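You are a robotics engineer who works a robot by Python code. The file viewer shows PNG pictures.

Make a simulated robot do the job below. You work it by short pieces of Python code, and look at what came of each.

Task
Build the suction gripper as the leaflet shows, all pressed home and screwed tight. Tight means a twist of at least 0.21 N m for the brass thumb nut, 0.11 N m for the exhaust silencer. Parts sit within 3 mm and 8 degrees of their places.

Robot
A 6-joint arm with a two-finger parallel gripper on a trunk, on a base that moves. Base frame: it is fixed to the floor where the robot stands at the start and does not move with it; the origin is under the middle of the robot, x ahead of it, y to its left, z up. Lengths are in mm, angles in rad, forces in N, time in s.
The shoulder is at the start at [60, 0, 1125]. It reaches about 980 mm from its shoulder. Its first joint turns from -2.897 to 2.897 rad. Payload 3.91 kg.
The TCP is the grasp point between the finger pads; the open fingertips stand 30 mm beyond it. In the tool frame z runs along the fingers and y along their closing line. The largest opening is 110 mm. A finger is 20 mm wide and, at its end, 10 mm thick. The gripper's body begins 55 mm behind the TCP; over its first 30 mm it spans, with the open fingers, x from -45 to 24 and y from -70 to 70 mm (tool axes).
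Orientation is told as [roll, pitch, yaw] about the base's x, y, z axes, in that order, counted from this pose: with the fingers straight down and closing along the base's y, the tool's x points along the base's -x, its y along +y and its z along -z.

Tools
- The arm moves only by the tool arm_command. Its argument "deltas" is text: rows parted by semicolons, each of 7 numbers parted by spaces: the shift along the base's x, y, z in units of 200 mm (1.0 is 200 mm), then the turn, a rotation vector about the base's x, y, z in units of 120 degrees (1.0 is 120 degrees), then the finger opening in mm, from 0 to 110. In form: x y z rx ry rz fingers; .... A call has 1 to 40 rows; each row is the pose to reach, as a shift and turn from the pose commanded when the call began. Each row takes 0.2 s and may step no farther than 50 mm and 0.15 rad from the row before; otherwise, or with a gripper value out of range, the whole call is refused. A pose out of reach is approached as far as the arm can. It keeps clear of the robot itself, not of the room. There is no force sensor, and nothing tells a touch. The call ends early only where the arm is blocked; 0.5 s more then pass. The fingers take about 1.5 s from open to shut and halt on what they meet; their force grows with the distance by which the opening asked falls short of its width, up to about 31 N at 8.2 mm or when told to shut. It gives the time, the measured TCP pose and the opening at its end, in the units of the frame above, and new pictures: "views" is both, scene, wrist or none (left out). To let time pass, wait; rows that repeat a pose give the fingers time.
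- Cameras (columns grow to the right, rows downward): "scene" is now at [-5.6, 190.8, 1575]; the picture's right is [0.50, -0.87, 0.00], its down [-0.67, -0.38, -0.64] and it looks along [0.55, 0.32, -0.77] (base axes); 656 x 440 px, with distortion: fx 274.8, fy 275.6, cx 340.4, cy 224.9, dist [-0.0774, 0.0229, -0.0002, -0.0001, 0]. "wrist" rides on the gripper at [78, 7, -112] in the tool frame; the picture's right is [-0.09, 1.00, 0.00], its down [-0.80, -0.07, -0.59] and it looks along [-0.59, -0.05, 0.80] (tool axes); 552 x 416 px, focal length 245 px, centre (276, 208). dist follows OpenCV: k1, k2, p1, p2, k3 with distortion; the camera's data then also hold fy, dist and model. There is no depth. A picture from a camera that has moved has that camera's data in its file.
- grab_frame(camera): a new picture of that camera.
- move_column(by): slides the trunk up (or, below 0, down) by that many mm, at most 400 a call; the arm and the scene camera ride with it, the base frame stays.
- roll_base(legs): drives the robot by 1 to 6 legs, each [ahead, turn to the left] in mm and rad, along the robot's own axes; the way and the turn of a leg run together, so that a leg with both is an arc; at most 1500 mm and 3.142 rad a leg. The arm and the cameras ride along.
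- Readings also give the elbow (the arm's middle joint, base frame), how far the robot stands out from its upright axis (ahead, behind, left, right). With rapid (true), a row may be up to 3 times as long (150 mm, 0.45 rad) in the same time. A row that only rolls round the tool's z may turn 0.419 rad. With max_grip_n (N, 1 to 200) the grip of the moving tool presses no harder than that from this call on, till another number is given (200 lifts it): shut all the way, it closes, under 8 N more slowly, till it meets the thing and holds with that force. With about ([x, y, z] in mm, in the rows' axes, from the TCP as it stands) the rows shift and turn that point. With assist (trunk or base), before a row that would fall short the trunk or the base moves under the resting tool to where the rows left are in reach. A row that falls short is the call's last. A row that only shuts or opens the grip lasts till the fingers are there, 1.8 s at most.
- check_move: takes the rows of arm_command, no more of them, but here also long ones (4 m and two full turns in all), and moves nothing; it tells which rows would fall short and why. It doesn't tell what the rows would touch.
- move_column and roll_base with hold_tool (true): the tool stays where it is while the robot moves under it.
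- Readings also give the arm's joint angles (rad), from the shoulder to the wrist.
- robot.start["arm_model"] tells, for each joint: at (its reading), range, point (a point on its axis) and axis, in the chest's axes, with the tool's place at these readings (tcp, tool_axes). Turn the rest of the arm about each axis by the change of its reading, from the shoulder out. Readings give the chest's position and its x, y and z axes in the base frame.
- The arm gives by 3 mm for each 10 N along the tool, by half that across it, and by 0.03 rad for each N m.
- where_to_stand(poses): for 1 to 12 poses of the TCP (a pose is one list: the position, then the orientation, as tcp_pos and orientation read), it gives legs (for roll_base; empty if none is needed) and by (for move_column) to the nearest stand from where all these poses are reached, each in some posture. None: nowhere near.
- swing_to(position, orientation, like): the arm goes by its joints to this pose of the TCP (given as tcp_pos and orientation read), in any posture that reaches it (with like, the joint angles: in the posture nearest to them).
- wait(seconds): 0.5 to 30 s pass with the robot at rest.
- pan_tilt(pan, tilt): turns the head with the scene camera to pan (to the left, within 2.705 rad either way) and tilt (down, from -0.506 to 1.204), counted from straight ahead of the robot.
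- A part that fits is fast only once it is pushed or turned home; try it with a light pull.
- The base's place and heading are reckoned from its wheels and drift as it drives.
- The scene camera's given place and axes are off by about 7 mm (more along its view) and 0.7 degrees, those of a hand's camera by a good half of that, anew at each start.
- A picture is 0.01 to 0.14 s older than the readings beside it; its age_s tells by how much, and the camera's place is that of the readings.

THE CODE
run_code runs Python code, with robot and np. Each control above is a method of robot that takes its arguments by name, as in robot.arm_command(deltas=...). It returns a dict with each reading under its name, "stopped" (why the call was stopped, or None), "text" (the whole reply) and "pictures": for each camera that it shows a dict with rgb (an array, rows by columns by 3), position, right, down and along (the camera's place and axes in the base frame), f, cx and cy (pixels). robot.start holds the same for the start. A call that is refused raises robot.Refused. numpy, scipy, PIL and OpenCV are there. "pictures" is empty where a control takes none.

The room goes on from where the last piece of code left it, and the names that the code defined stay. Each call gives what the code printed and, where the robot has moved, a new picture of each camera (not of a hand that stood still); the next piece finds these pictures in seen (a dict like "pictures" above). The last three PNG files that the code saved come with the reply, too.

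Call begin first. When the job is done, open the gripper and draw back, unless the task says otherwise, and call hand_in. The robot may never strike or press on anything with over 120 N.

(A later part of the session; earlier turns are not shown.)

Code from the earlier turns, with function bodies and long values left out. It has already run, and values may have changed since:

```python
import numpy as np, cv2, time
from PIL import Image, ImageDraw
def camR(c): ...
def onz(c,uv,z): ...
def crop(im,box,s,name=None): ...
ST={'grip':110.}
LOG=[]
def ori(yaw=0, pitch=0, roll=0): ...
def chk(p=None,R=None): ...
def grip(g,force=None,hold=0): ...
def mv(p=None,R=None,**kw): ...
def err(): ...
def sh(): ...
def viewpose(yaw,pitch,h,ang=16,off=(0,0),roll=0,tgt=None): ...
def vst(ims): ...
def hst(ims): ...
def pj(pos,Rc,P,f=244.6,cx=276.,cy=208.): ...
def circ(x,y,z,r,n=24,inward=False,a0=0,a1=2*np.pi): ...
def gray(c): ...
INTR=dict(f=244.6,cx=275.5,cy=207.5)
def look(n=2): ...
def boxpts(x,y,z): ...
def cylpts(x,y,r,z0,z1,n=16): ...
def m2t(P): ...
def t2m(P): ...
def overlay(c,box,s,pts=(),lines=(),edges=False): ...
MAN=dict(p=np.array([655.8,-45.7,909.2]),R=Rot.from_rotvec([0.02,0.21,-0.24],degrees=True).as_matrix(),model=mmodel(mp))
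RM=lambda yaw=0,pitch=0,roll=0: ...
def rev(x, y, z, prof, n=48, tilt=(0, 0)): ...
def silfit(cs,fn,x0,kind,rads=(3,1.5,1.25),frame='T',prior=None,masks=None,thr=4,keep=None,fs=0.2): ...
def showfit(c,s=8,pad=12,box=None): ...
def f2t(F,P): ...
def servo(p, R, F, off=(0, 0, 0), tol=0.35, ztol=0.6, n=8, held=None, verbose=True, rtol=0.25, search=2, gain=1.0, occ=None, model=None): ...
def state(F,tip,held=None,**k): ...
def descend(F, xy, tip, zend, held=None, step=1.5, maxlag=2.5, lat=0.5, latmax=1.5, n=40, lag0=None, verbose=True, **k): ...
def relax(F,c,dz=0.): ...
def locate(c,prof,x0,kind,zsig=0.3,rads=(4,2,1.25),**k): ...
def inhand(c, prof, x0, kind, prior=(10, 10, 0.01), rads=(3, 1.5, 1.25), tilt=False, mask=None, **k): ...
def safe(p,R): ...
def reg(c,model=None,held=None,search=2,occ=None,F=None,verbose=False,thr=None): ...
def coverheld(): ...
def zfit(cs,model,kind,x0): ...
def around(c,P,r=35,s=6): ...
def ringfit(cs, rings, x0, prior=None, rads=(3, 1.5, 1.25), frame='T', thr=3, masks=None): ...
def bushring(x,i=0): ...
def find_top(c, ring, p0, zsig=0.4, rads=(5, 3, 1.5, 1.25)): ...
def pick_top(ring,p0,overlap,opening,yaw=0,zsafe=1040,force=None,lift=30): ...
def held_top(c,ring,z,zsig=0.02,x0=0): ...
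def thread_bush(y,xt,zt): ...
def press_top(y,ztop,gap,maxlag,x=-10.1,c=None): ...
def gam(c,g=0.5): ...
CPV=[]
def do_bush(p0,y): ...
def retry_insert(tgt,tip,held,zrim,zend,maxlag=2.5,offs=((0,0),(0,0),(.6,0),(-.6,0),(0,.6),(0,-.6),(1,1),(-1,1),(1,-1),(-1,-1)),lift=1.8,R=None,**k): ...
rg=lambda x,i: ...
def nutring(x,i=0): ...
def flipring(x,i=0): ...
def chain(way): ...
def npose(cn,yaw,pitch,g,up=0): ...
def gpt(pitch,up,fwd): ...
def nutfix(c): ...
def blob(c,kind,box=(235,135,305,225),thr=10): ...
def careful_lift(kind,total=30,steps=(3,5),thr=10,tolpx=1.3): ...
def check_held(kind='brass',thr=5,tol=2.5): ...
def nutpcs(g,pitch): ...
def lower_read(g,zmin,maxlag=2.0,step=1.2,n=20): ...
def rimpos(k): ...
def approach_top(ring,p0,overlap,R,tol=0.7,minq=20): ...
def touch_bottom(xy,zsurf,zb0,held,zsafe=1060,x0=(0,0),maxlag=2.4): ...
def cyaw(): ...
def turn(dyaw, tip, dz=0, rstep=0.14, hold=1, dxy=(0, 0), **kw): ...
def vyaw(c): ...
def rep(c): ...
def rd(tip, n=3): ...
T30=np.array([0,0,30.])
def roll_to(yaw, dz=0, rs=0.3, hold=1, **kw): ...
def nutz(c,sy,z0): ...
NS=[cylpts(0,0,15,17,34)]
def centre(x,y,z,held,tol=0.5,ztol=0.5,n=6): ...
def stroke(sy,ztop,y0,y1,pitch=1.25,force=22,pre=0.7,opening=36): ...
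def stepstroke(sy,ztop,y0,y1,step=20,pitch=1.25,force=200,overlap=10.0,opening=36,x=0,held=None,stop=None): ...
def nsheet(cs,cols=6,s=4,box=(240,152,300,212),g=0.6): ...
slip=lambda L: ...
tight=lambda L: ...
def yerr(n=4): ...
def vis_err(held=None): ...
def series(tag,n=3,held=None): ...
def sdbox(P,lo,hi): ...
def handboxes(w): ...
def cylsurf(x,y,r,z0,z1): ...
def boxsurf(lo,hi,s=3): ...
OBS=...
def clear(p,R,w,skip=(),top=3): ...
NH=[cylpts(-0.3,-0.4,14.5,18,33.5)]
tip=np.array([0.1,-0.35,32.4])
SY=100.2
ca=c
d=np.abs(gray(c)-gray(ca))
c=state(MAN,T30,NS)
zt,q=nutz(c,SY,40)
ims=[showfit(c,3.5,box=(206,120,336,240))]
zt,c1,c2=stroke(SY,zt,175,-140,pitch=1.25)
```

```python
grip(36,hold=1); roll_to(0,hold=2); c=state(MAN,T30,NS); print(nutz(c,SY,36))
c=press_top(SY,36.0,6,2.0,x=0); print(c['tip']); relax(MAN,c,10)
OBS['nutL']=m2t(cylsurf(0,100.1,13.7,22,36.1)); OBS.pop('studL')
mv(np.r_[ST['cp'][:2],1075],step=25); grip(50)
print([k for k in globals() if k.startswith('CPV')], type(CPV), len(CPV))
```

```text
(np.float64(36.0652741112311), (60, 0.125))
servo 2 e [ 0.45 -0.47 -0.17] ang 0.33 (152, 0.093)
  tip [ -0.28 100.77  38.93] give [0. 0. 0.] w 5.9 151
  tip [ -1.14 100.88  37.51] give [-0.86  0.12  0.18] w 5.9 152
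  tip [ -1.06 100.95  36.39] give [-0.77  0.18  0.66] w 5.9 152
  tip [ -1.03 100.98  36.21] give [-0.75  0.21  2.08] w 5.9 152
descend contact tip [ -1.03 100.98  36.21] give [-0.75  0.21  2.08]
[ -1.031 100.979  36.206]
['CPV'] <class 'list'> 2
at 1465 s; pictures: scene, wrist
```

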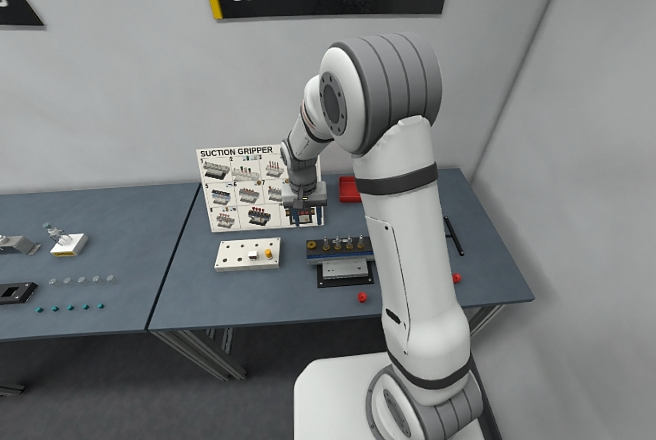

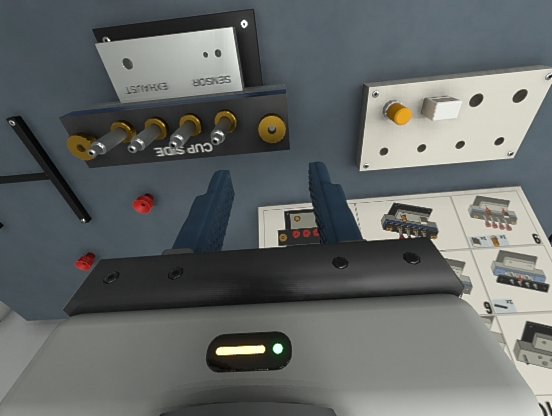

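```python
CA=np.array([503.7,-88.2,864.])
def lowest(p,R,w): return min((boxpts(*zip(lo,hi))@R.T+p)[:,2].min() for lo,hi in handboxes(w).values())
for a in [(-90,25,150,12),(-90,0,130,14),(90,25,150,12),(0,-20,130,14)]:
    P=viewpose(*a,tgt=CA); print(a,P[0].round(0),clear(*P,60,top=1),round(lowest(*P,60)),chk(*P)['text'][:50])
```

```text
(-90, 25, 150, 12) [ 497. -116.  915.] [(30.2, 'deck', 'finL')] 884 would fall short: row 6 (row 6: joint 6 at its end
(-90, 0, 130, 14) [ 497. -135.  878.] [(28.9, 'deck', 'finL')] 848 every row is in reach
(90, 25, 150, 12) [511. -60. 915.] [(18.4, 'deck', 'finR')] 884 would fall short: row 6 (row 6: joint 6 at its end
(0, -20, 130, 14) [552. -95. 861.] [(-10.9, 'stem0', 'back')] 830 every row is in reach
at 1465 s; pictures: scene, wrist
```

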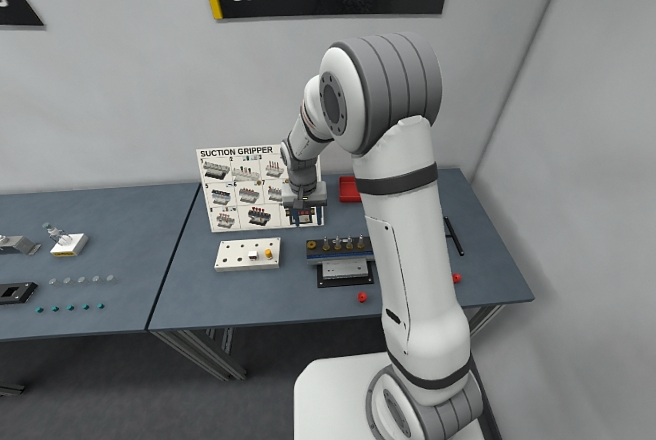

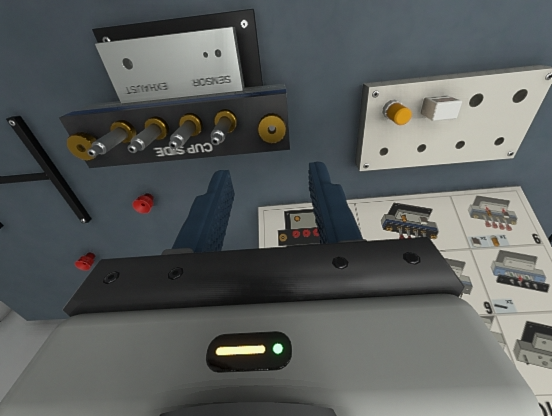

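```python
OBS['rails']=np.vstack([boxsurf((630,-300,850),(817,-286,875),5),boxsurf((630,-462,850),(817,-448,875),5),boxsurf((715,-455,850),(730,-293,875),5)])
OBS['tray']=boxsurf((910,-160,850),(1050,-40,885),8)
CB=np.array([537.9,-395.9,864.]); CC=np.array([778.9,-167.9,864.]); CD=np.array([900,-341,864.])
for nm,T_ in (('A',CA),('B',CB),('C',CC)):
  for yaw in (0,-45,-90,45,90,135,180):
    for pit in (40,30):
        P=viewpose(yaw,pit,175,30,tgt=T_); cl=clear(*P,70,top=1); lo=lowest(*P,70)
        if (not cl or cl[0][0]>15) and lo>862:
            t=chk(*P)['text']
            if 'every' in t: print(nm,yaw,pit,P[0].round(0),cl,round(lo))
```

```text
B -90 30 [ 531. -368.  894.] [(64.5, 'rails', 'body')] 863
B 45 30 [ 523. -421.  894.] [(59.7, 'rails', 'tipR')] 863
B 90 30 [ 545. -424.  894.] [(40.0, 'rails', 'finR')] 863
B 180 30 [ 566. -389.  894.] [(45.9, 'rails', 'cam')] 863
C 90 30 [ 786. -196.  894.] [(45.7, 'rails', 'cam')] 863
C 135 30 [ 804. -183.  894.] [(50.2, 'tray', 'body')] 863
at 1465 s; pictures: scene, wrist
```

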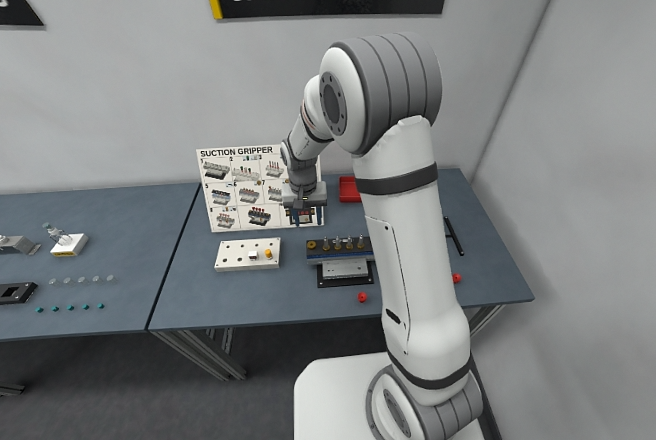

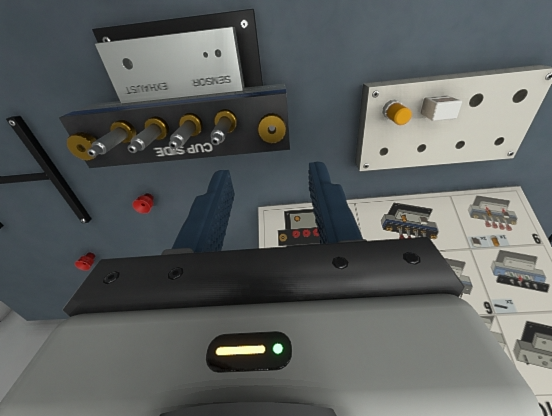

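```python
grip(70)
P=viewpose(-90,30,185,38,tgt=CB); print(P[0],lowest(*P,70),clear(*P,70))
hi=np.r_[P[0][:2],1075]; safe(hi,ori(-90)); mv(hi,ori(-90),step=40,rstep=0.13)
safe(P[0]+[0,0,60],P[1]); mv(P[0]+[0,0,60],P[1],step=30,rstep=0.1,hold=1); CV=[look(4)]
safe(*P); mv(*P,step=12,hold=2); CV.append(look(6)); sh()
hst([around(c,CB,32,11) for c in CV]).save('a.png')
```

```text
[ 530.9   -347.921  875.307] 844.3266124445533 [(46.2, 'rails', 'body'), (47.5, 'cover', 'cam'), (57.9, 'rails', 'finL')]
Traceback (most recent call last):
  File "code139", line 6, in <module>
    safe(*P); mv(*P,step=12,hold=2); CV.append(look(6)); sh()
    ~~~~^^^^
  File "code59", line 3, in safe
    if 'every row' not in t: raise RuntimeError(t)
                             ^^^^^^^^^^^^^^^^^^^^^
RuntimeError: would fall short: row 1 (row 1: joint 6 at its end (1 is at the shoulder); short by 19.0 mm and 0.0 rad; another posture of the arm reaches the last pose; with assist the robot looks for a place from which the rows are in reach)
at 1470 s; pictures: scene, wrist
```

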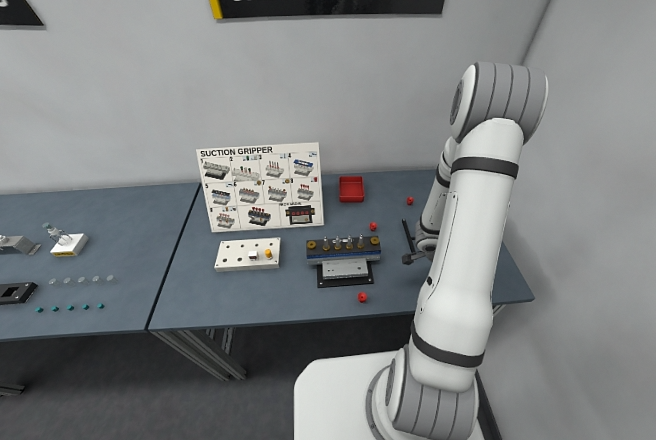

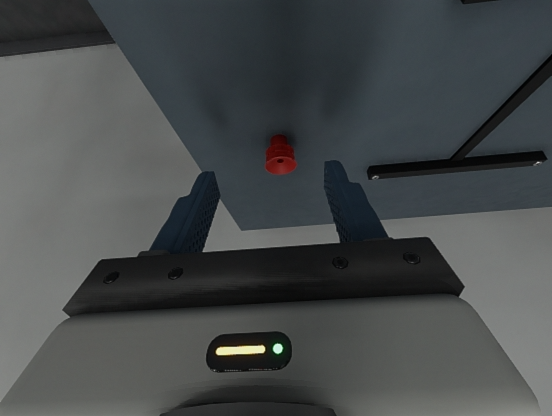

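```python
def ok(p,R,w=None,gap=6,skip=(),floor=858):
    w=ST['grip'] if w is None else w; cl=clear(p,R,w,skip=skip,top=1); lo=lowest(p,R,w)
    if (cl and cl[0][0]<gap) or lo<floor: raise RuntimeError('too close %s lowest %.1f'%(cl,lo))
    safe(p,R)
p=ST['cp']+[0,-18,-38]; ok(p,ST['cR']); mv(p,step=12,hold=2); CV.append(look(6)); sh()
hst([around(gam(c,0.7),CB,30,12) for c in CV]).save('a.png')
```

```text
t 1471.5 p [ 529.1 -364.3  896.9] ypr [-90.38  29.74   0.46] w 70.2 err [-1.8   1.65 -0.43  0.26 -0.4  -0.15]
at 1472 s; pictures: scene, wrist, a.png
```

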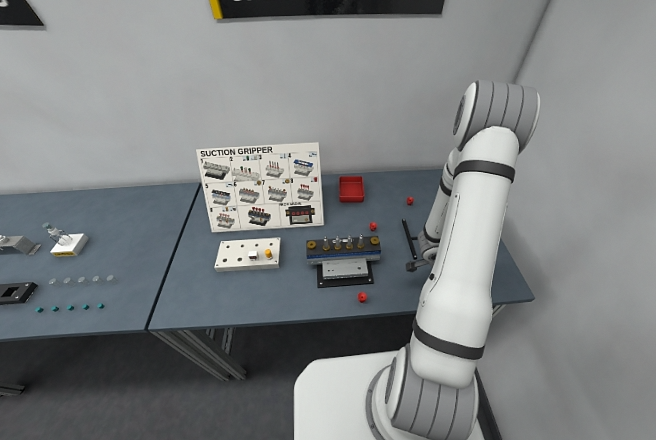

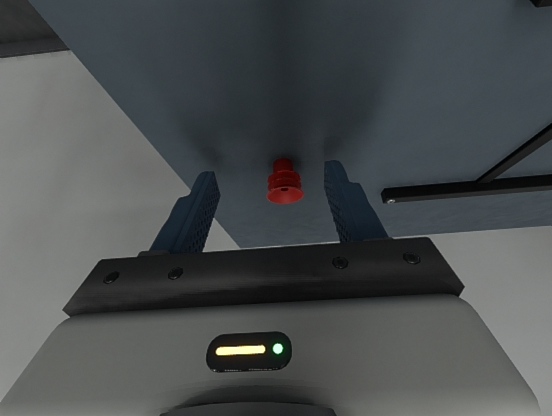

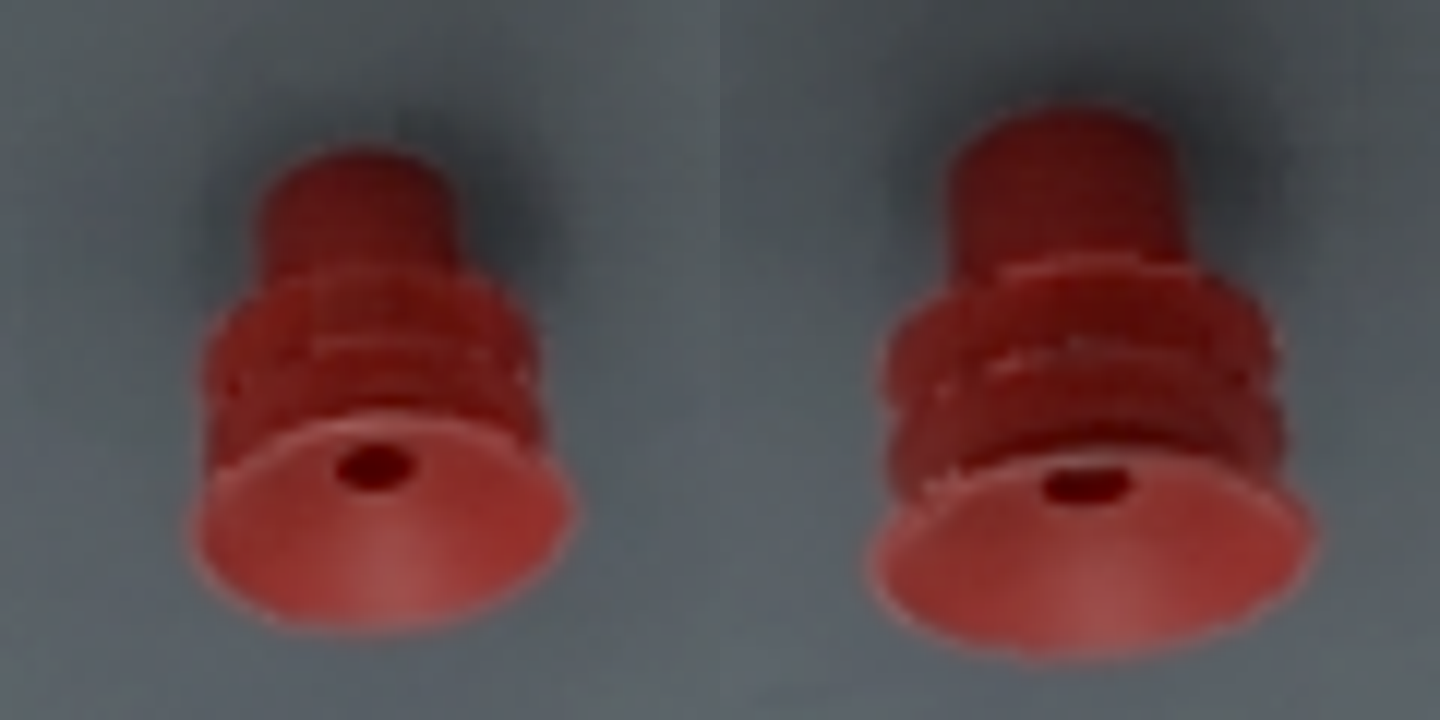

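```python
mv(ST['cp']+[0,0,50],step=20)
for yaw in (-90,0,90,0):
    p=np.array([CB[0],CB[1],930.]); ok(p,ori(yaw)); mv(p,ori(yaw),step=20,rstep=0.13,hold=2); CV.append(look(4))
def cupfn(x):
    u,v,zt,H,rl,rb,rn,h1,h2=x
    return rev(u,v,zt,[[(rn,-H),(rn,-10)],[(rb,-h2-0.5),(rb,-h2+0.5)],[(rb,-h1-0.5),(rb,-h1+0.5)],[(rl,0),(rl,-0.5),(7.5,-5)],[(8,-h2-2),(8,-3)]])
# per-view shifts absorb the noise of the pose readings
x=np.array([537.9,-395.9,878,28,13,11.5,7,8.5,14.5])
x,q=silfit(CV,cupfn,x,'red',rads=(4,2.5,1.5),thr=3); print(x.round(2),q)
vst([hst([showfit(c,7,pad=6) for c in CV[:3]]),hst([showfit(c,7,pad=6) for c in CV[3:]])]).save('a.png')
```

```text
[ 538.04 -396.98  876.76   27.5    13.58   12.3     7.42    7.55   13.31] (491, 0.294)
at 1483 s; pictures: scene, wrist, a.png
```

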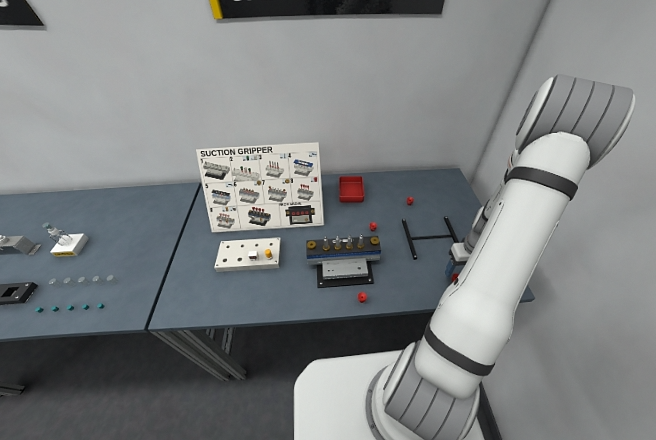

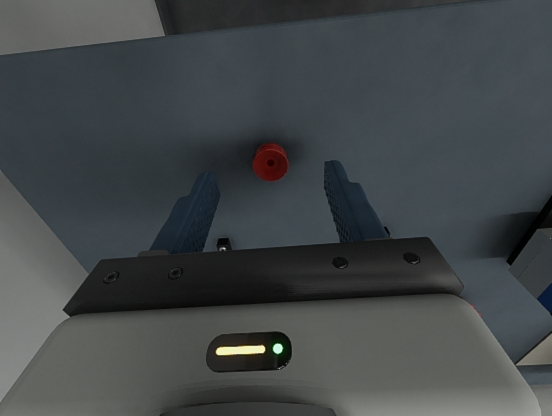

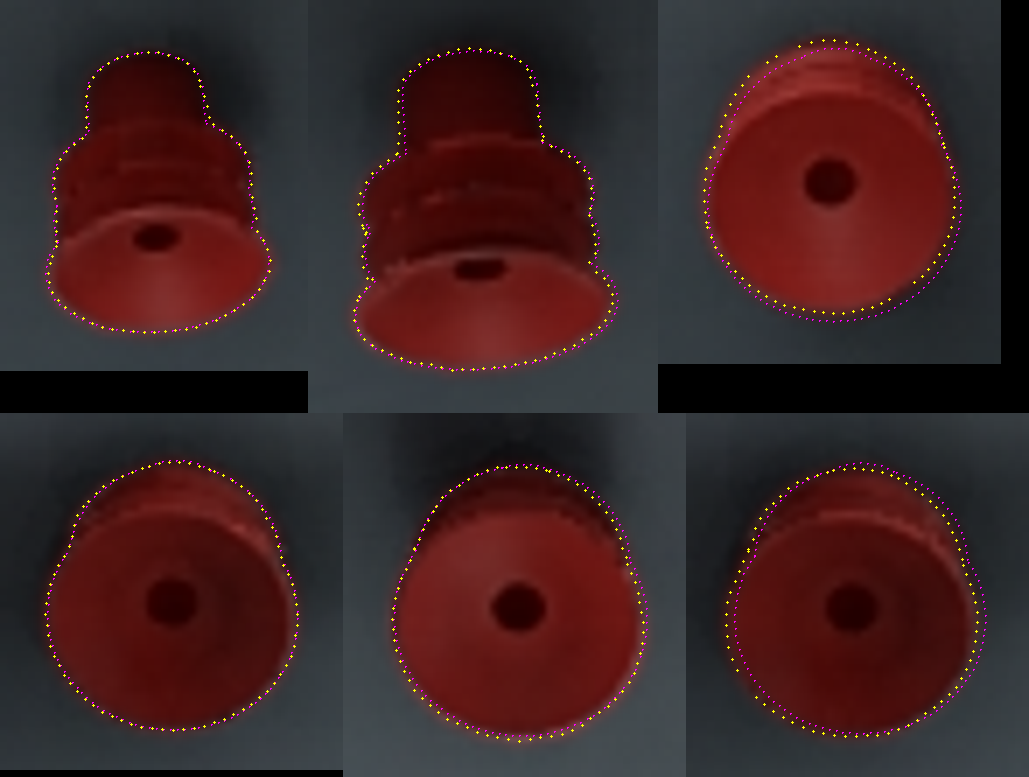

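```python
CH=27.2
CUP=[[(7.35,0),(7.35,CH-10)],[(12.3,CH-13.8),(12.3,CH-12.8)],[(12.3,CH-8.05),(12.3,CH-7.05)],[(13.55,CH),(13.55,CH-0.5),(7.5,CH-5)],[(8,CH-15.3),(8,CH-3)]]
def cuploc(c,p0,coarse=False):
    p0=np.array(p0,float)
    if coarse:
        u=pj(c['position'],camR(c),p0+[0,0,20],**INTR).round().astype(int); b=blob(c,'red',(max(u[0]-40,0),max(u[1]-40,0),u[0]+40,u[1]+40),thr=18); p0[:2]=onz(c,b[:2],p0[2]+21)[:2]
    return locate(c,CUP,p0,'red',zsig=0.02,rads=(4,2,1.25),thr=3)
def approach(loc,p0,height,R,tol=0.7,minq=30):
    # loc(c,p,coarse) -> part's bottom centre; 'height' = TCP above that point
    c=look(2); p,q=loc(c,p0,True); print('part at',p.round(2),q,'lag',(c['vp']-c['cp']).round(1)); assert q[0]>minq and np.linalg.norm(p-p0)<15
    d=p+[0,0,height]-c['vp']
    mv(ST['cp']+[d[0],d[1],0.25*d[2]],R,hold=1)
    c=look(2); p,q=loc(c,p,False); d=p+[0,0,height]-c['vp']; assert q[0]>minq and np.hypot(*d[:2])<4,(q,d)
    mv(ST['cp']+[0.7*d[0],0.7*d[1],d[2]+2.5],step=8,hold=2)
    for i in range(8):
        c=look(2); p2,q=loc(c,p,False); e=p2+[0,0,height]-c['vp']; print('  e',e.round(2),q,'lag',(c['vp']-c['cp']).round(1))
        assert q[0]>minq and np.linalg.norm(e)<7
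        if np.hypot(e[0],e[1])<tol and abs(e[2])<0.7: break
        if i==7 or (c['vp']-c['cp'])[2]>4: break
        mv(ST['cp']+e*0.65,hold=2)
    return c,p2
grip(40)
c0,p=approach(cuploc,[538,-397,849.6],CH+30-17,ori(0))
grip(0,force=10,hold=3); c1=look(3); print(ST['w'])
print(inhand(c1,CUP,[0,0,13+CH],'red',prior=(10,10,0.01),tilt=True,thr=3))
hst([showfit(c0,6,box=(216,130,326,240)),showfit(c1,6,box=(216,130,326,240))]).save('a.png')
```

```text
part at [ 538.41 -397.92  849.6 ] (79, 0.087) lag [-2.1 -1.5  1.1]
  e [-0.88  0.8  -3.7 ] (93, 0.202) lag [-0.7 -0.7  2. ]
  e [-0.45  0.99 -1.1 ] (98, 0.175) lag [-0.8 -0.5  1.8]
  e [0.43 0.96 0.12] (96, 0.129) lag [-2.  -1.7  1.3]
  e [ 0.15 -0.88  0.38] (93, 0.15) lag [-1.   0.2  1. ]
  e [ 0.14 -0.94  0.38] (93, 0.169) lag [-1.1  0.8  0.8]
  e [-0.13  0.01  1.01] (96, 0.155) lag [-1.  -0.4 -0.1]
  e [-0.1  -0.01 -0.16] (94, 0.174) lag [-1.8 -0.2  0.4]
25.4
(array([-0.649, -0.327, 40.2  , -0.016]), (63, 0.168))
at 1493 s; pictures: scene, wrist, a.png
```

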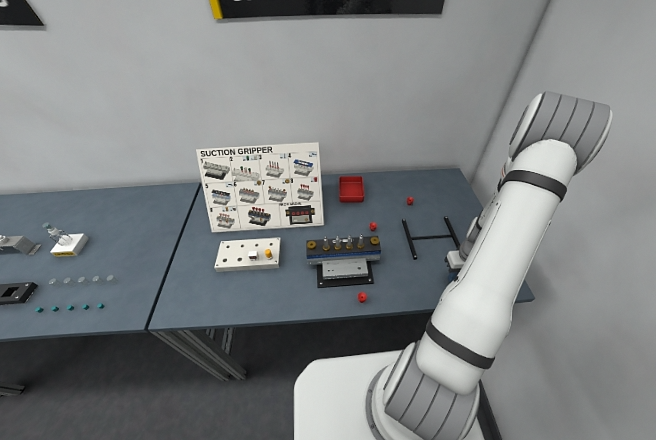

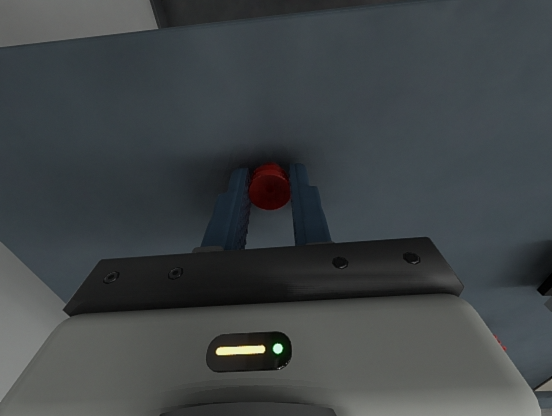

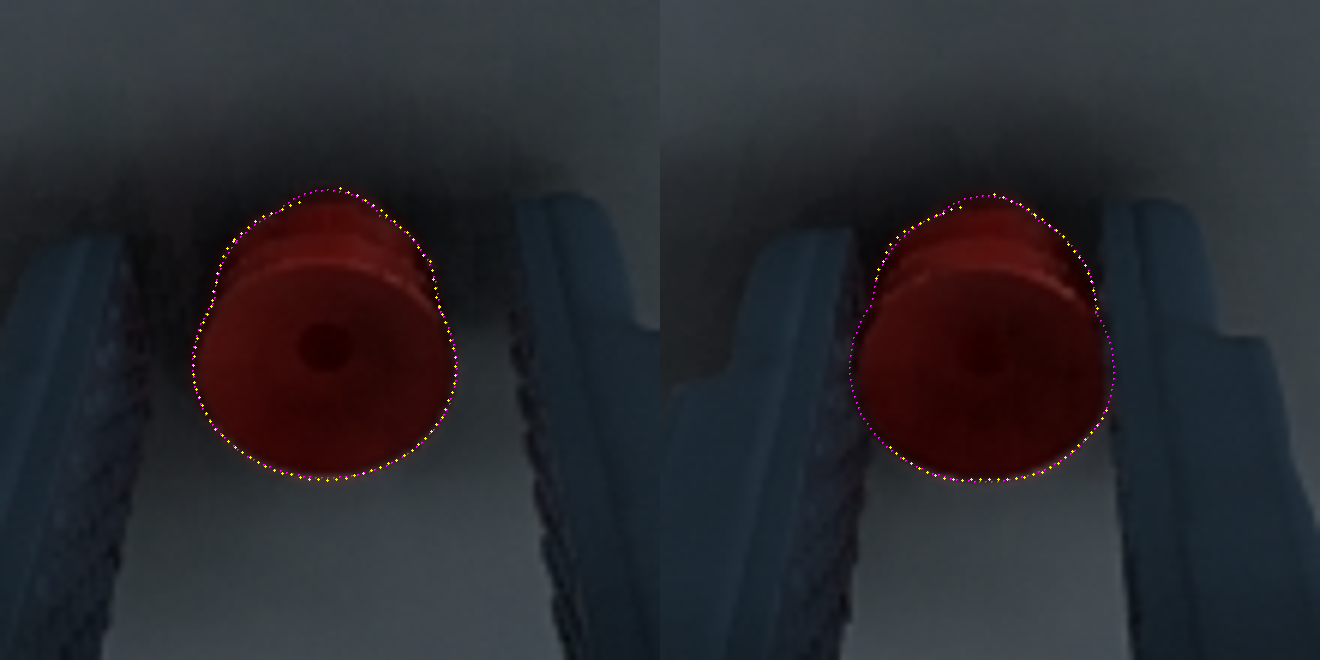

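```python
def cuphand(c,zb,tag=''):
    x,q=inhand(c,CUP,[0,0,zb],'red',prior=(10,10,0.01),tilt=True,thr=3); x2,q2=inhand(c,CUP,[0,0,zb],'red',prior=(10,10,0.01),thr=3)
    print(tag,'bottom',x[:3].round(2),'tilt %.1f deg'%np.degrees(x[3]),q,'| no tilt',x2[:2].round(2),q2); return x,x2
grip(0,force=200,hold=3); print(ST['w']); cuphand(look(3),40.2,'full grip')
ca,cb=careful_lift('red',total=30,thr=12); cuphand(cb,40.2,'lifted')
mv(np.r_[ST['cp'][:2],1085],step=30)
P=np.r_[m2t([-10.1,54,0])[:2],1085]; ok(P,RM(90)); mv(P,RM(90),step=30,rstep=0.12,hold=1)
CUPH=[cylpts(0,0,14.5,11,41)]
c=reg(look(3),held=CUPH,search=5,verbose=True); cuphand(c,40.2,'above')
overlay(c,(0,0,552,300),2,pts=[m2t(circ(-10.1,y,81,3,16)[0]) for y in (54,18,-18,-54)],edges=False).save('a.png')
```

```text
24.8
full grip bottom [-0.41 -0.36 40.2 ] tilt -0.2 deg (57, 0.165) | no tilt [-0.35 -0.37] (57, 0.195)
lift 3 blob shift [-0.  -0.1 15. ] w 24.8 24.8 lag [-1.3 -0.2  0.8]
lift 8 blob shift [-0.  -0.1  5. ] w 24.8 24.8 lag [-2.8  0.8  1.3]
lift 30 blob shift [  0.1  -0.2 -50. ] w 24.8 24.8 lag [-1.7  0.7  0.7]
lifted bottom [-0.16 -0.46 40.2 ] tilt 0.3 deg (61, 0.186) | no tilt [-0.22 -0.45] (61, 0.179)
reg (95, 0.143) d [-0.18 -0.16 -1.16 -0.    0.   -0.01]
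above bottom [-0.98 -0.59 40.2 ] tilt -1.7 deg (38, 0.404) | no tilt [-0.29 -0.65] (41, 0.443)
at 1502 s; pictures: scene, wrist, a.png
```

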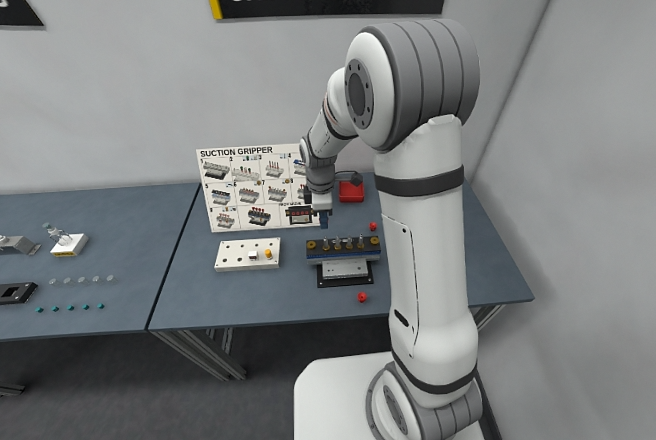

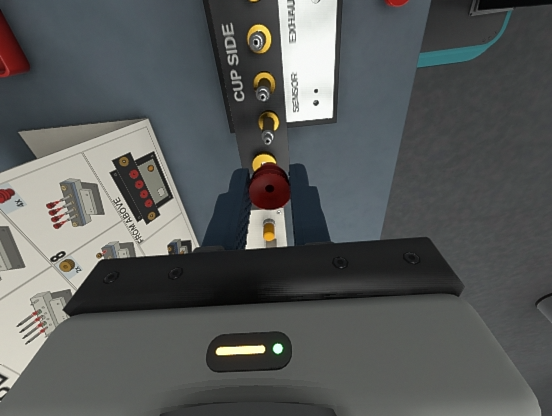

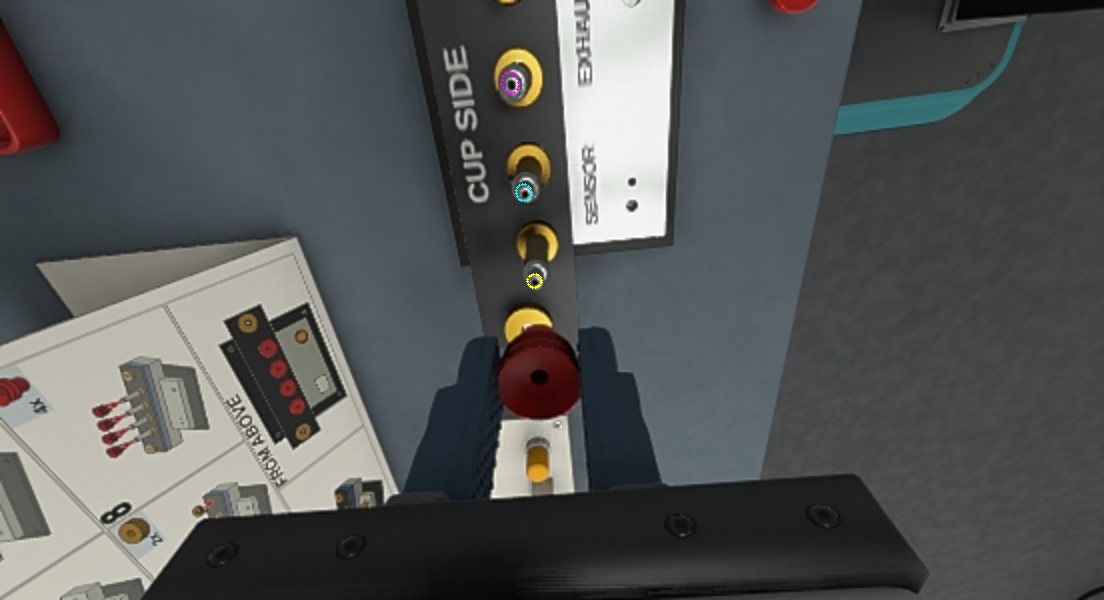

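```python
tipc=np.array([-0.3,-0.4,40.2]); V90=[c]
c=servo(m2t([-10.1,54,81+52]),RM(90),MAN,off=tipc,held=CUPH,n=0,verbose=False)
mv(ST['cp']+c['err']+[0,0,-22],step=12,hold=2); V90.append(reg(look(3),held=CUPH,verbose=True))
mv(ST['cp']+[0,0,-16],step=8,hold=2); V90.append(reg(look(3),held=CUPH,verbose=True)); print(t2m(V90[-1]['vp']+V90[-1]['vR']@tipc))
V0=[k for k in LOG[-700:] if 'fit' in k and 'vR' in k and k['fit'][0]>100 and abs(vyaw(k))<1 and abs(t2m(k['vp'])[1])<105 and t2m(k['vp'])[2]<80 and k['w']>30]
print(len(V0)); V0=V0[::max(1,len(V0)//8)]
STOP={}
for y in (54,18,-18,-54):
    def rg(x,i): return [(f2t(MAN,P),N@MAN['R'].T,'bright') for P,N in [circ(x[0],x[1],x[2],x[3],16)]]
    x,q=ringfit(V90+V0,rg,[-10.1,y,81,1.8],prior=[3,3,3,0.5],rads=(2,1.5,1.25),thr=10); STOP[y]=x; print(y,x.round(2),q)
c=V90[-1]; x=STOP[54]
overlay(c,(226,90,316,220),7,pts=[m2t(circ(*STOP[y],16)[0]) for y in (54,18)]).save('a.png')
```

```text
reg (102, 0.137) d [-0.83 -0.32  0.38 -0.    0.    0.  ]
reg (101, 0.147) d [-0.   -0.87 -0.03 -0.    0.    0.01]
[-10.416  51.959  95.018]
72
54 [-10.24  54.25  82.55   1.59] (82, 0.151)
18 [-10.23  18.2   82.46   1.69] (171, 0.181)
-18 [-10.15 -17.82  82.43   1.67] (171, 0.198)
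-54 [ -8.89 -53.13  80.65   1.83] (80, 0.2)
at 1504 s; pictures: scene, wrist, a.png
```

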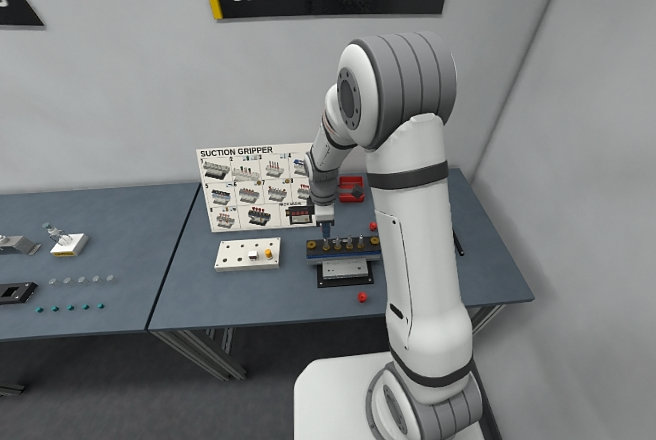

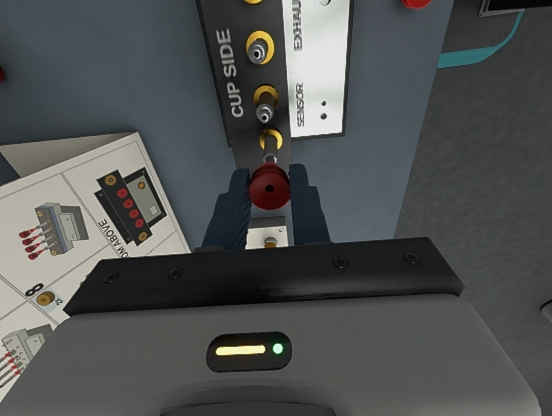

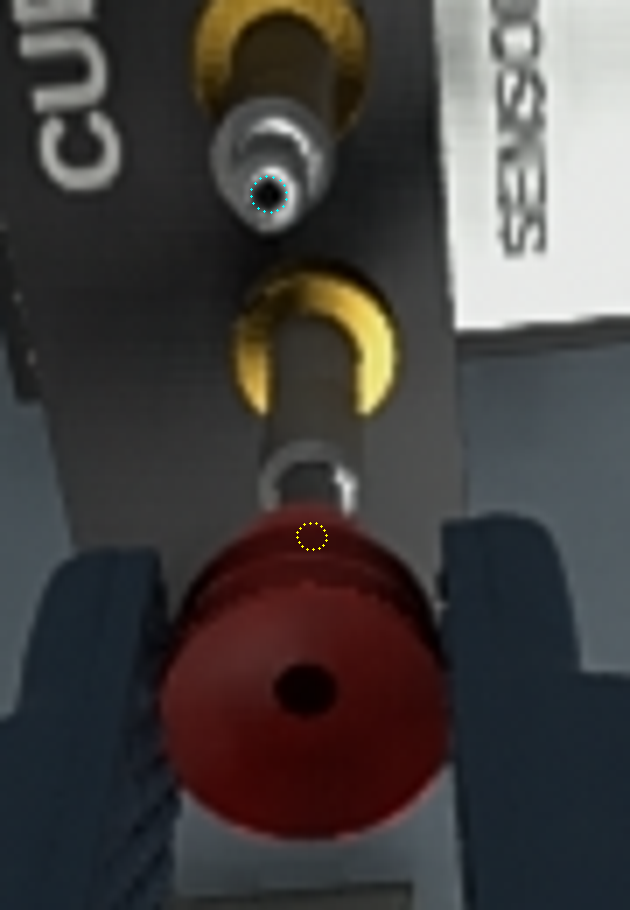

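```python
tg=np.array([-10.2,54.2,0])
mv(ST['cp']+MAN['R']@[0,1.5,-6],step=4,hold=2)
c=servo(m2t(tg+[0,0,85.5]),RM(90),MAN,off=tipc,held=CUPH,tol=0.3,ztol=0.8,gain=0.7,n=10)
c=descend(MAN,tg,tipc,68,CUPH,maxlag=2.4,step=1.1,lat=0.3,latmax=1.0); lag0=c['lag0'].copy(); cuphand(c,40.2)
showfit(c,7,box=(216,110,326,220)).save('a.png')
```

```text
servo 8 e [ 0.09 -0.08  0.46] ang 0.3 (95, 0.125)
  tip [-10.28  54.27  85.04] give [0. 0. 0.] w 24.8 95
  tip [-11.04  54.36  84.84] give [-0.78  0.11  0.89] w 24.8 95
  tip [-10.01  54.37  83.5 ] give [-0.    0.17  0.65] w 24.8 95
  tip [-9.79 54.58 81.91] give [0.27 0.43 0.16] w 24.8 94
  tip [-10.2   54.1   81.32] give [-0.01  0.06  0.68] w 24.8 95
  tip [-10.26  54.01  80.39] give [-0.07 -0.06  0.85] w 24.8 95
  tip [-10.35  54.01  79.89] give [-0.19 -0.12  1.45] w 24.8 95
  tip [-10.37  54.15  78.63] give [-0.25 -0.04  1.28] w 24.8 95
  tip [-10.4   54.14  78.61] give [-0.32 -0.06  2.37] w 24.8 95
  tip [-10.48  53.54  78.54] give [-0.46 -0.68  2.93] w 24.8 95
descend contact tip [-10.48  53.54  78.54] give [-0.46 -0.68  2.93]
 bottom [-0.01 -0.48 40.2 ] tilt 1.8 deg (53, 0.195) | no tilt [-0.42 -0.36] (52, 0.286)
at 1517 s; pictures: scene, wrist, a.png
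```

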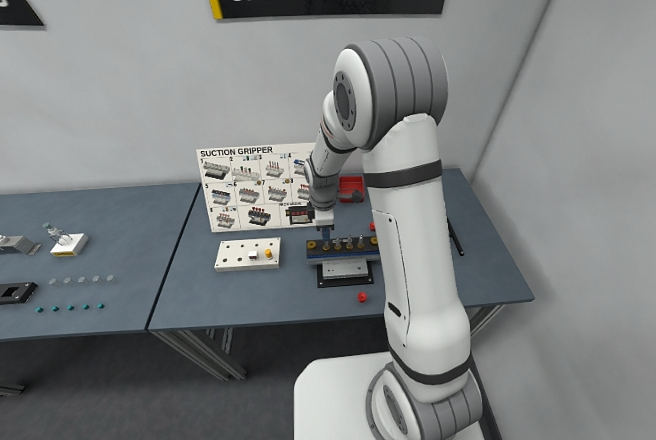

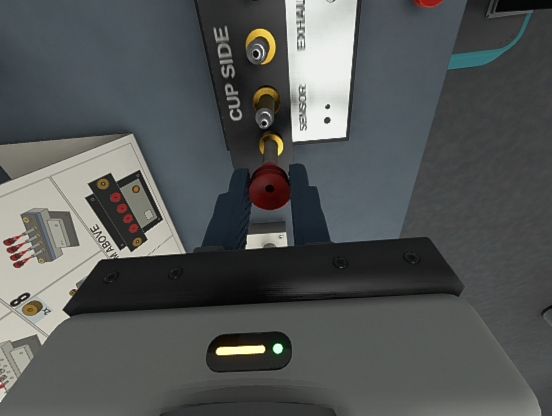

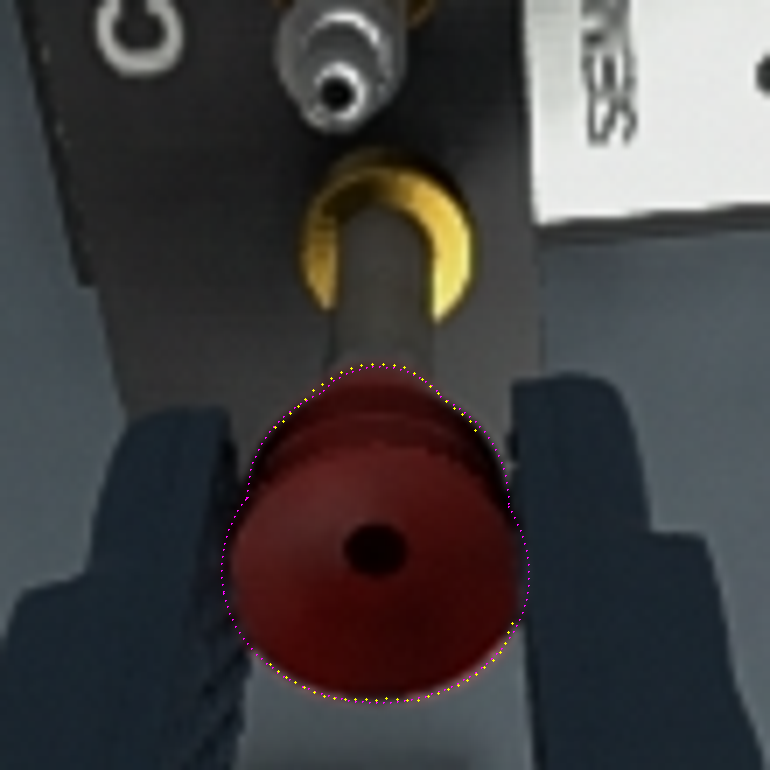

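```python
c=descend(MAN,tg,tipc,68,CUPH,maxlag=5.5,step=1.0,lat=0.3,latmax=1.0,lag0=lag0); cuphand(c,40.2)
showfit(c,7,box=(216,110,326,220)).save('a.png')
```

```text
tip [-10.48  53.54  78.55] give [-0.46 -0.68  2.94] w 24.8 95
  tip [-10.22  53.65  78.2 ] give [-0.29 -0.76  3.59] w 24.8 95
  tip [-9.81 54.1  76.74] give [ 0.11 -0.47  3.13] w 24.8 94
  tip [-10.07  54.15  76.57] give [-0.03 -0.46  3.96] w 24.8 94
  tip [-10.03  54.29  74.47] give [ 0.05 -0.34  2.85] w 24.8 94
  tip [-9.93 54.21 74.16] give [ 0.2  -0.39  3.55] w 24.8 94
  tip [-9.98 54.91 73.44] give [0.23 0.32 3.82] w 24.8 94
  tip [-9.9  54.07 72.22] give [ 0.38 -0.31  3.61] w 24.8 94
  tip [-9.96 54.22 71.96] give [ 0.4  -0.2   4.34] w 24.8 94
  tip [-10.06  54.26  71.83] give [ 0.37 -0.16  5.22] w 24.8 94
  tip [-10.16  54.21  71.74] give [ 0.32 -0.18  6.01] w 24.8 94
descend contact tip [-10.16  54.21  71.74] give [ 0.32 -0.18  6.01]
 bottom [ 0.09 -0.65 40.2 ] tilt 2.2 deg (52, 0.133) | no tilt [-0.44 -0.53] (51, 0.301)
at 1524 s; pictures: scene, wrist, a.png
```

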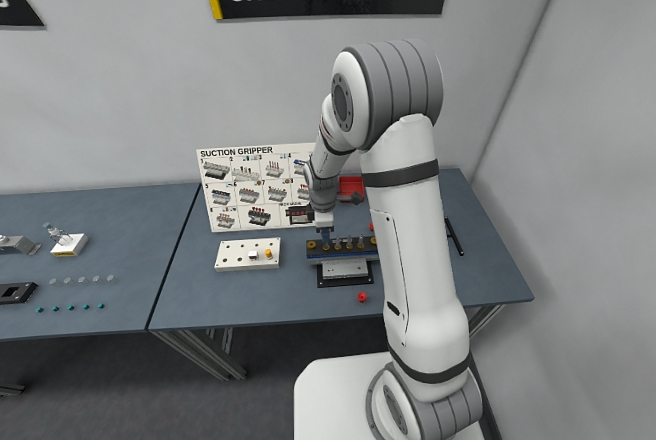

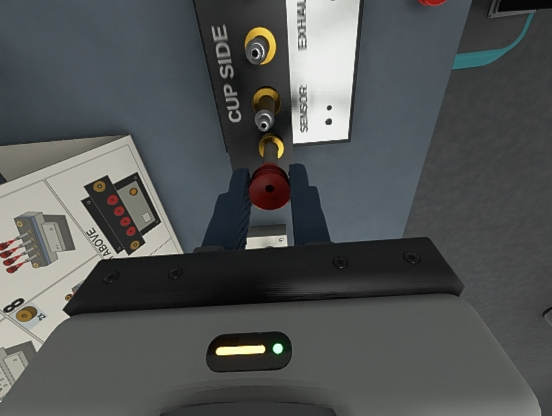

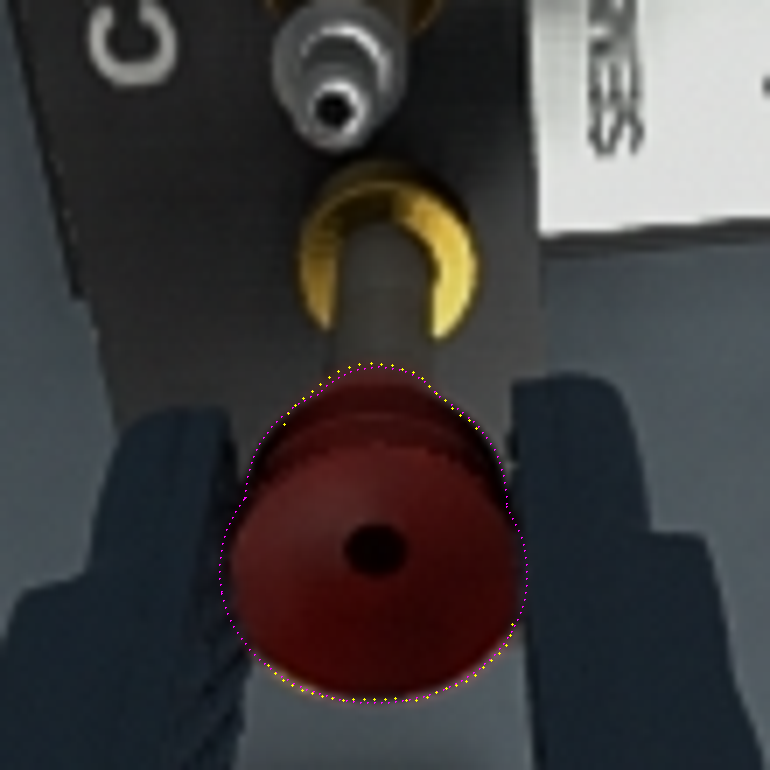

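```python
def press_top2(x,y,ztop,gap,maxlag,R,held=None,step=1.6):
    tp=T30; tg=np.array([x,y,0])
    c=state(MAN,tp,held); mv(ST['cp']+MAN['R']@[0,0,ztop+4.5-c['tip'][2]],step=6,hold=2)
    c=servo(m2t(tg+[0,0,ztop+3.5]),R,MAN,off=tp,ztol=1,tol=0.7,gain=0.8,held=held); assert np.linalg.norm(c['err'])<2.5
    grip(gap,hold=2)
    return descend(MAN,tg,tp,ztop-6,held,maxlag=maxlag,step=step,lat=0)
relax(MAN,c,0); grip(36,hold=2); ca=look(2)
c=press_top2(-10.2,54.2,99.5,6,7,RM(90),held=[cylpts(0,0,15,25,60)]); relax(MAN,c,8); grip(40)
mv(ST['cp']+MAN['R']@[0,0,25],step=15,hold=1); cb=look(3)
hst([crop(ca,(206,100,336,230),5),crop(cb,(206,80,336,210),5)]).save('a.png')
```

```text
servo 1 e [-0.51  0.06  0.47] ang 0.23 (95, 0.133)
  tip [ -9.56  54.27 102.09] give [0. 0. 0.] w 5.6 95
  tip [ -9.86  54.24 101.85] give [-0.3  -0.03  1.36] w 5.6 95
  tip [-10.22  54.33  99.69] give [-0.67  0.06  0.8 ] w 5.6 95
  tip [-9.95 54.41 99.22] give [-0.4   0.14  1.92] w 5.6 95
  tip [-9.93 55.33 98.97] give [-0.37  1.06  3.28] w 5.7 94
  tip [-10.31  55.13  99.34] give [-0.75  0.86  5.25] w 5.7 94
  tip [-9.88 54.93 99.36] give [-0.32  0.67  6.87] w 5.7 94
  tip [-10.21  55.    98.65] give [-0.65  0.73  6.89] w 5.7 94
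  tip [-10.15  54.93  98.7 ] give [-0.59  0.66  7.65] w 5.7 94
descend contact tip [-10.15  54.93  98.7 ] give [-0.59  0.66  7.65]
at 1538 s; pictures: scene, wrist, a.png
```

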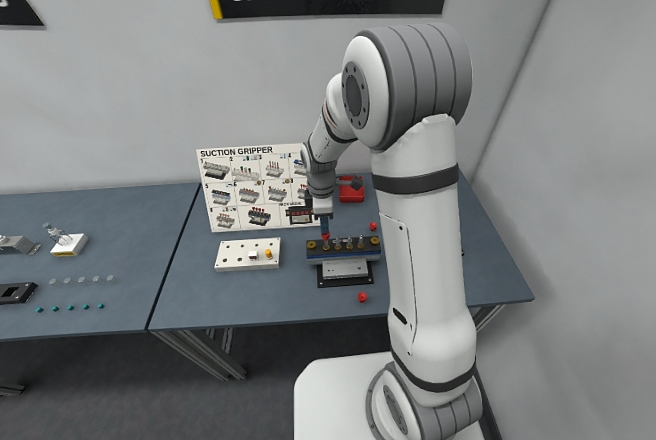

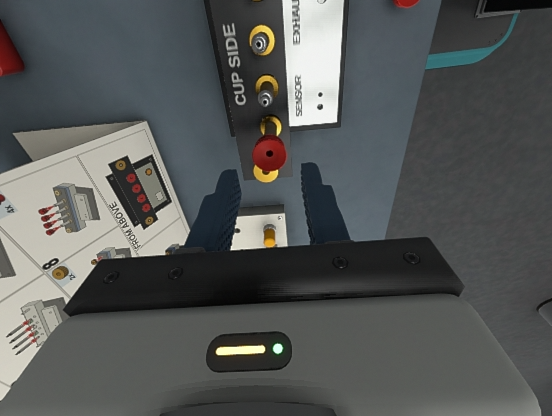

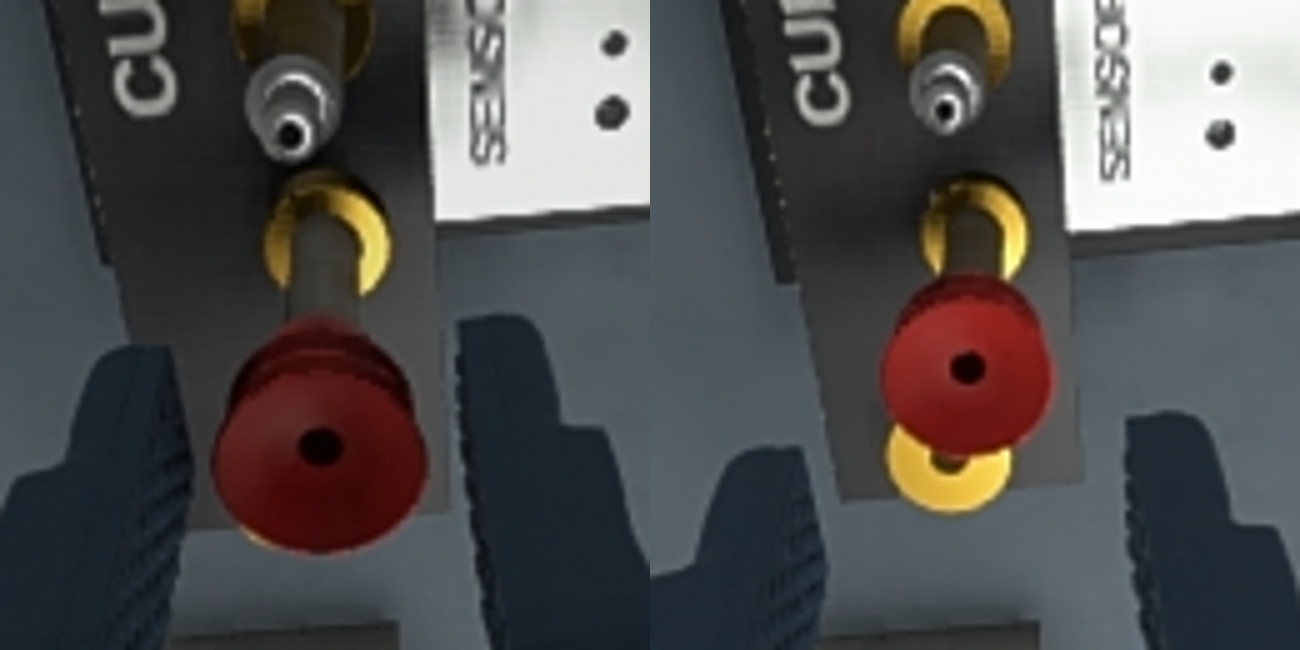

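```python
def addcup(y): OBS['cup%d'%y]=m2t(np.vstack([cylsurf(-10.2,y,13.6,85,99.4),cylsurf(-10.2,y,7.5,72,85)]))
addcup(54)
def go_over(p,R,zsafe=1090):
    if ST['cp'][2]<zsafe-1: mv(np.r_[ST['cp'][:2],zsafe],step=30)
    P=np.r_[p[:2],zsafe]; ok(P,R); r=mv(P,R,step=35,rstep=0.13,hold=1); assert not r.get('stopped')
def pick_cup(xy,yaw):
    R=ori(yaw); p0=np.array([xy[0],xy[1],849.8]); grip(42); go_over(p0,R)
    ok(p0+[0,0,40.2],R,floor=855); ph=p0+[0,0,CH+30+22]; ok(ph,R); mv(ph,R,step=30,hold=1)
    c0,p=approach(cuploc,p0,CH+30-17,R)
    grip(0,force=10,hold=3); grip(0,force=200,hold=2); print('w',ST['w']); assert 22<ST['w']<27
    ca,cb=careful_lift('red',total=30,thr=12); x,x2=cuphand(cb,40.2,'lifted'); return x2,c0,cb
def put_cup(y,x2):
    tp=np.array([x2[0],x2[1],40.2]); tg=np.array([-10.2,y+0.2,0]); go_over(m2t(tg),RM(90))
    c=state(MAN,tp,CUPH,search=5); d=tg+[0,0,97]-c['tip']; assert np.hypot(*d[:2])<8 and c['fit'][0]>50
    mv(ST['cp']+MAN['R']@d,step=12,hold=2)
    c=servo(m2t(tg+[0,0,91]),RM(90),MAN,off=tp,held=CUPH,tol=0.8,ztol=1.5,gain=0.8,n=5); assert np.linalg.norm(c['err'])<2.5
    c=servo(m2t(tg+[0,0,85.5]),RM(90),MAN,off=tp,held=CUPH,tol=0.3,ztol=0.8,gain=0.7,n=10); assert np.hypot(*c['err'][:2])<0.7
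    c=descend(MAN,tg,tp,68,CUPH,maxlag=2.4,step=1.1,lat=0.3,latmax=1.0); cuphand(c,40.2)
    assert c['tip'][2]<80.3,'not started'
    c=descend(MAN,tg,tp,68,CUPH,maxlag=5.7,step=1.0,lat=0.3,latmax=1.0,lag0=c['lag0']); cuphand(c,40.2)
    return c
def finish_cup(c,y):
    relax(MAN,c,0); grip(36,hold=2); ca=look(2)
    c=press_top2(-10.2,y+0.2,99.5,6,7,RM(90),held=[cylpts(0,0,15,25,60)]); relax(MAN,c,8); grip(40); addcup(y)
    mv(ST['cp']+MAN['R']@[0,0,25],step=15,hold=1); return ca,look(3)
x2,c0,cb=pick_cup((503.7,-88.2),90)
hst([showfit(c0,6,box=(216,130,326,240)),showfit(cb,6,box=(216,130,326,240))]).save('a.png')
```

```text
part at [502.67 -86.45 849.8 ] (80, 0.158) lag [-2.6  0.9  0. ]
  e [-0.37  0.44 -2.39] (92, 0.209) lag [-1.3 -0.9  0. ]
  e [-0.33  0.03 -2.03] (94, 0.219) lag [-0.9 -0.2  1.2]
  e [-0.64 -0.19 -0.66] (97, 0.192) lag [-0.2 -1.   1.2]
w 24.9
lift 3 blob shift [-0.1 -0.1  7. ] w 24.9 24.9 lag [-2.2  0.1  1.4]
lift 8 blob shift [ -0.2  -0.  -12. ] w 24.9 24.9 lag [-2.4 -0.7  0.4]
lift 30 blob shift [ -0.2   0.1 -44. ] w 24.9 24.9 lag [-2.6 -2.3  1. ]
lifted bottom [ 1.38 -0.01 40.2 ] tilt 1.5 deg (59, 0.138) | no tilt [1.03 0.04] (59, 0.268)
at 1552 s; pictures: scene, wrist, a.png
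```

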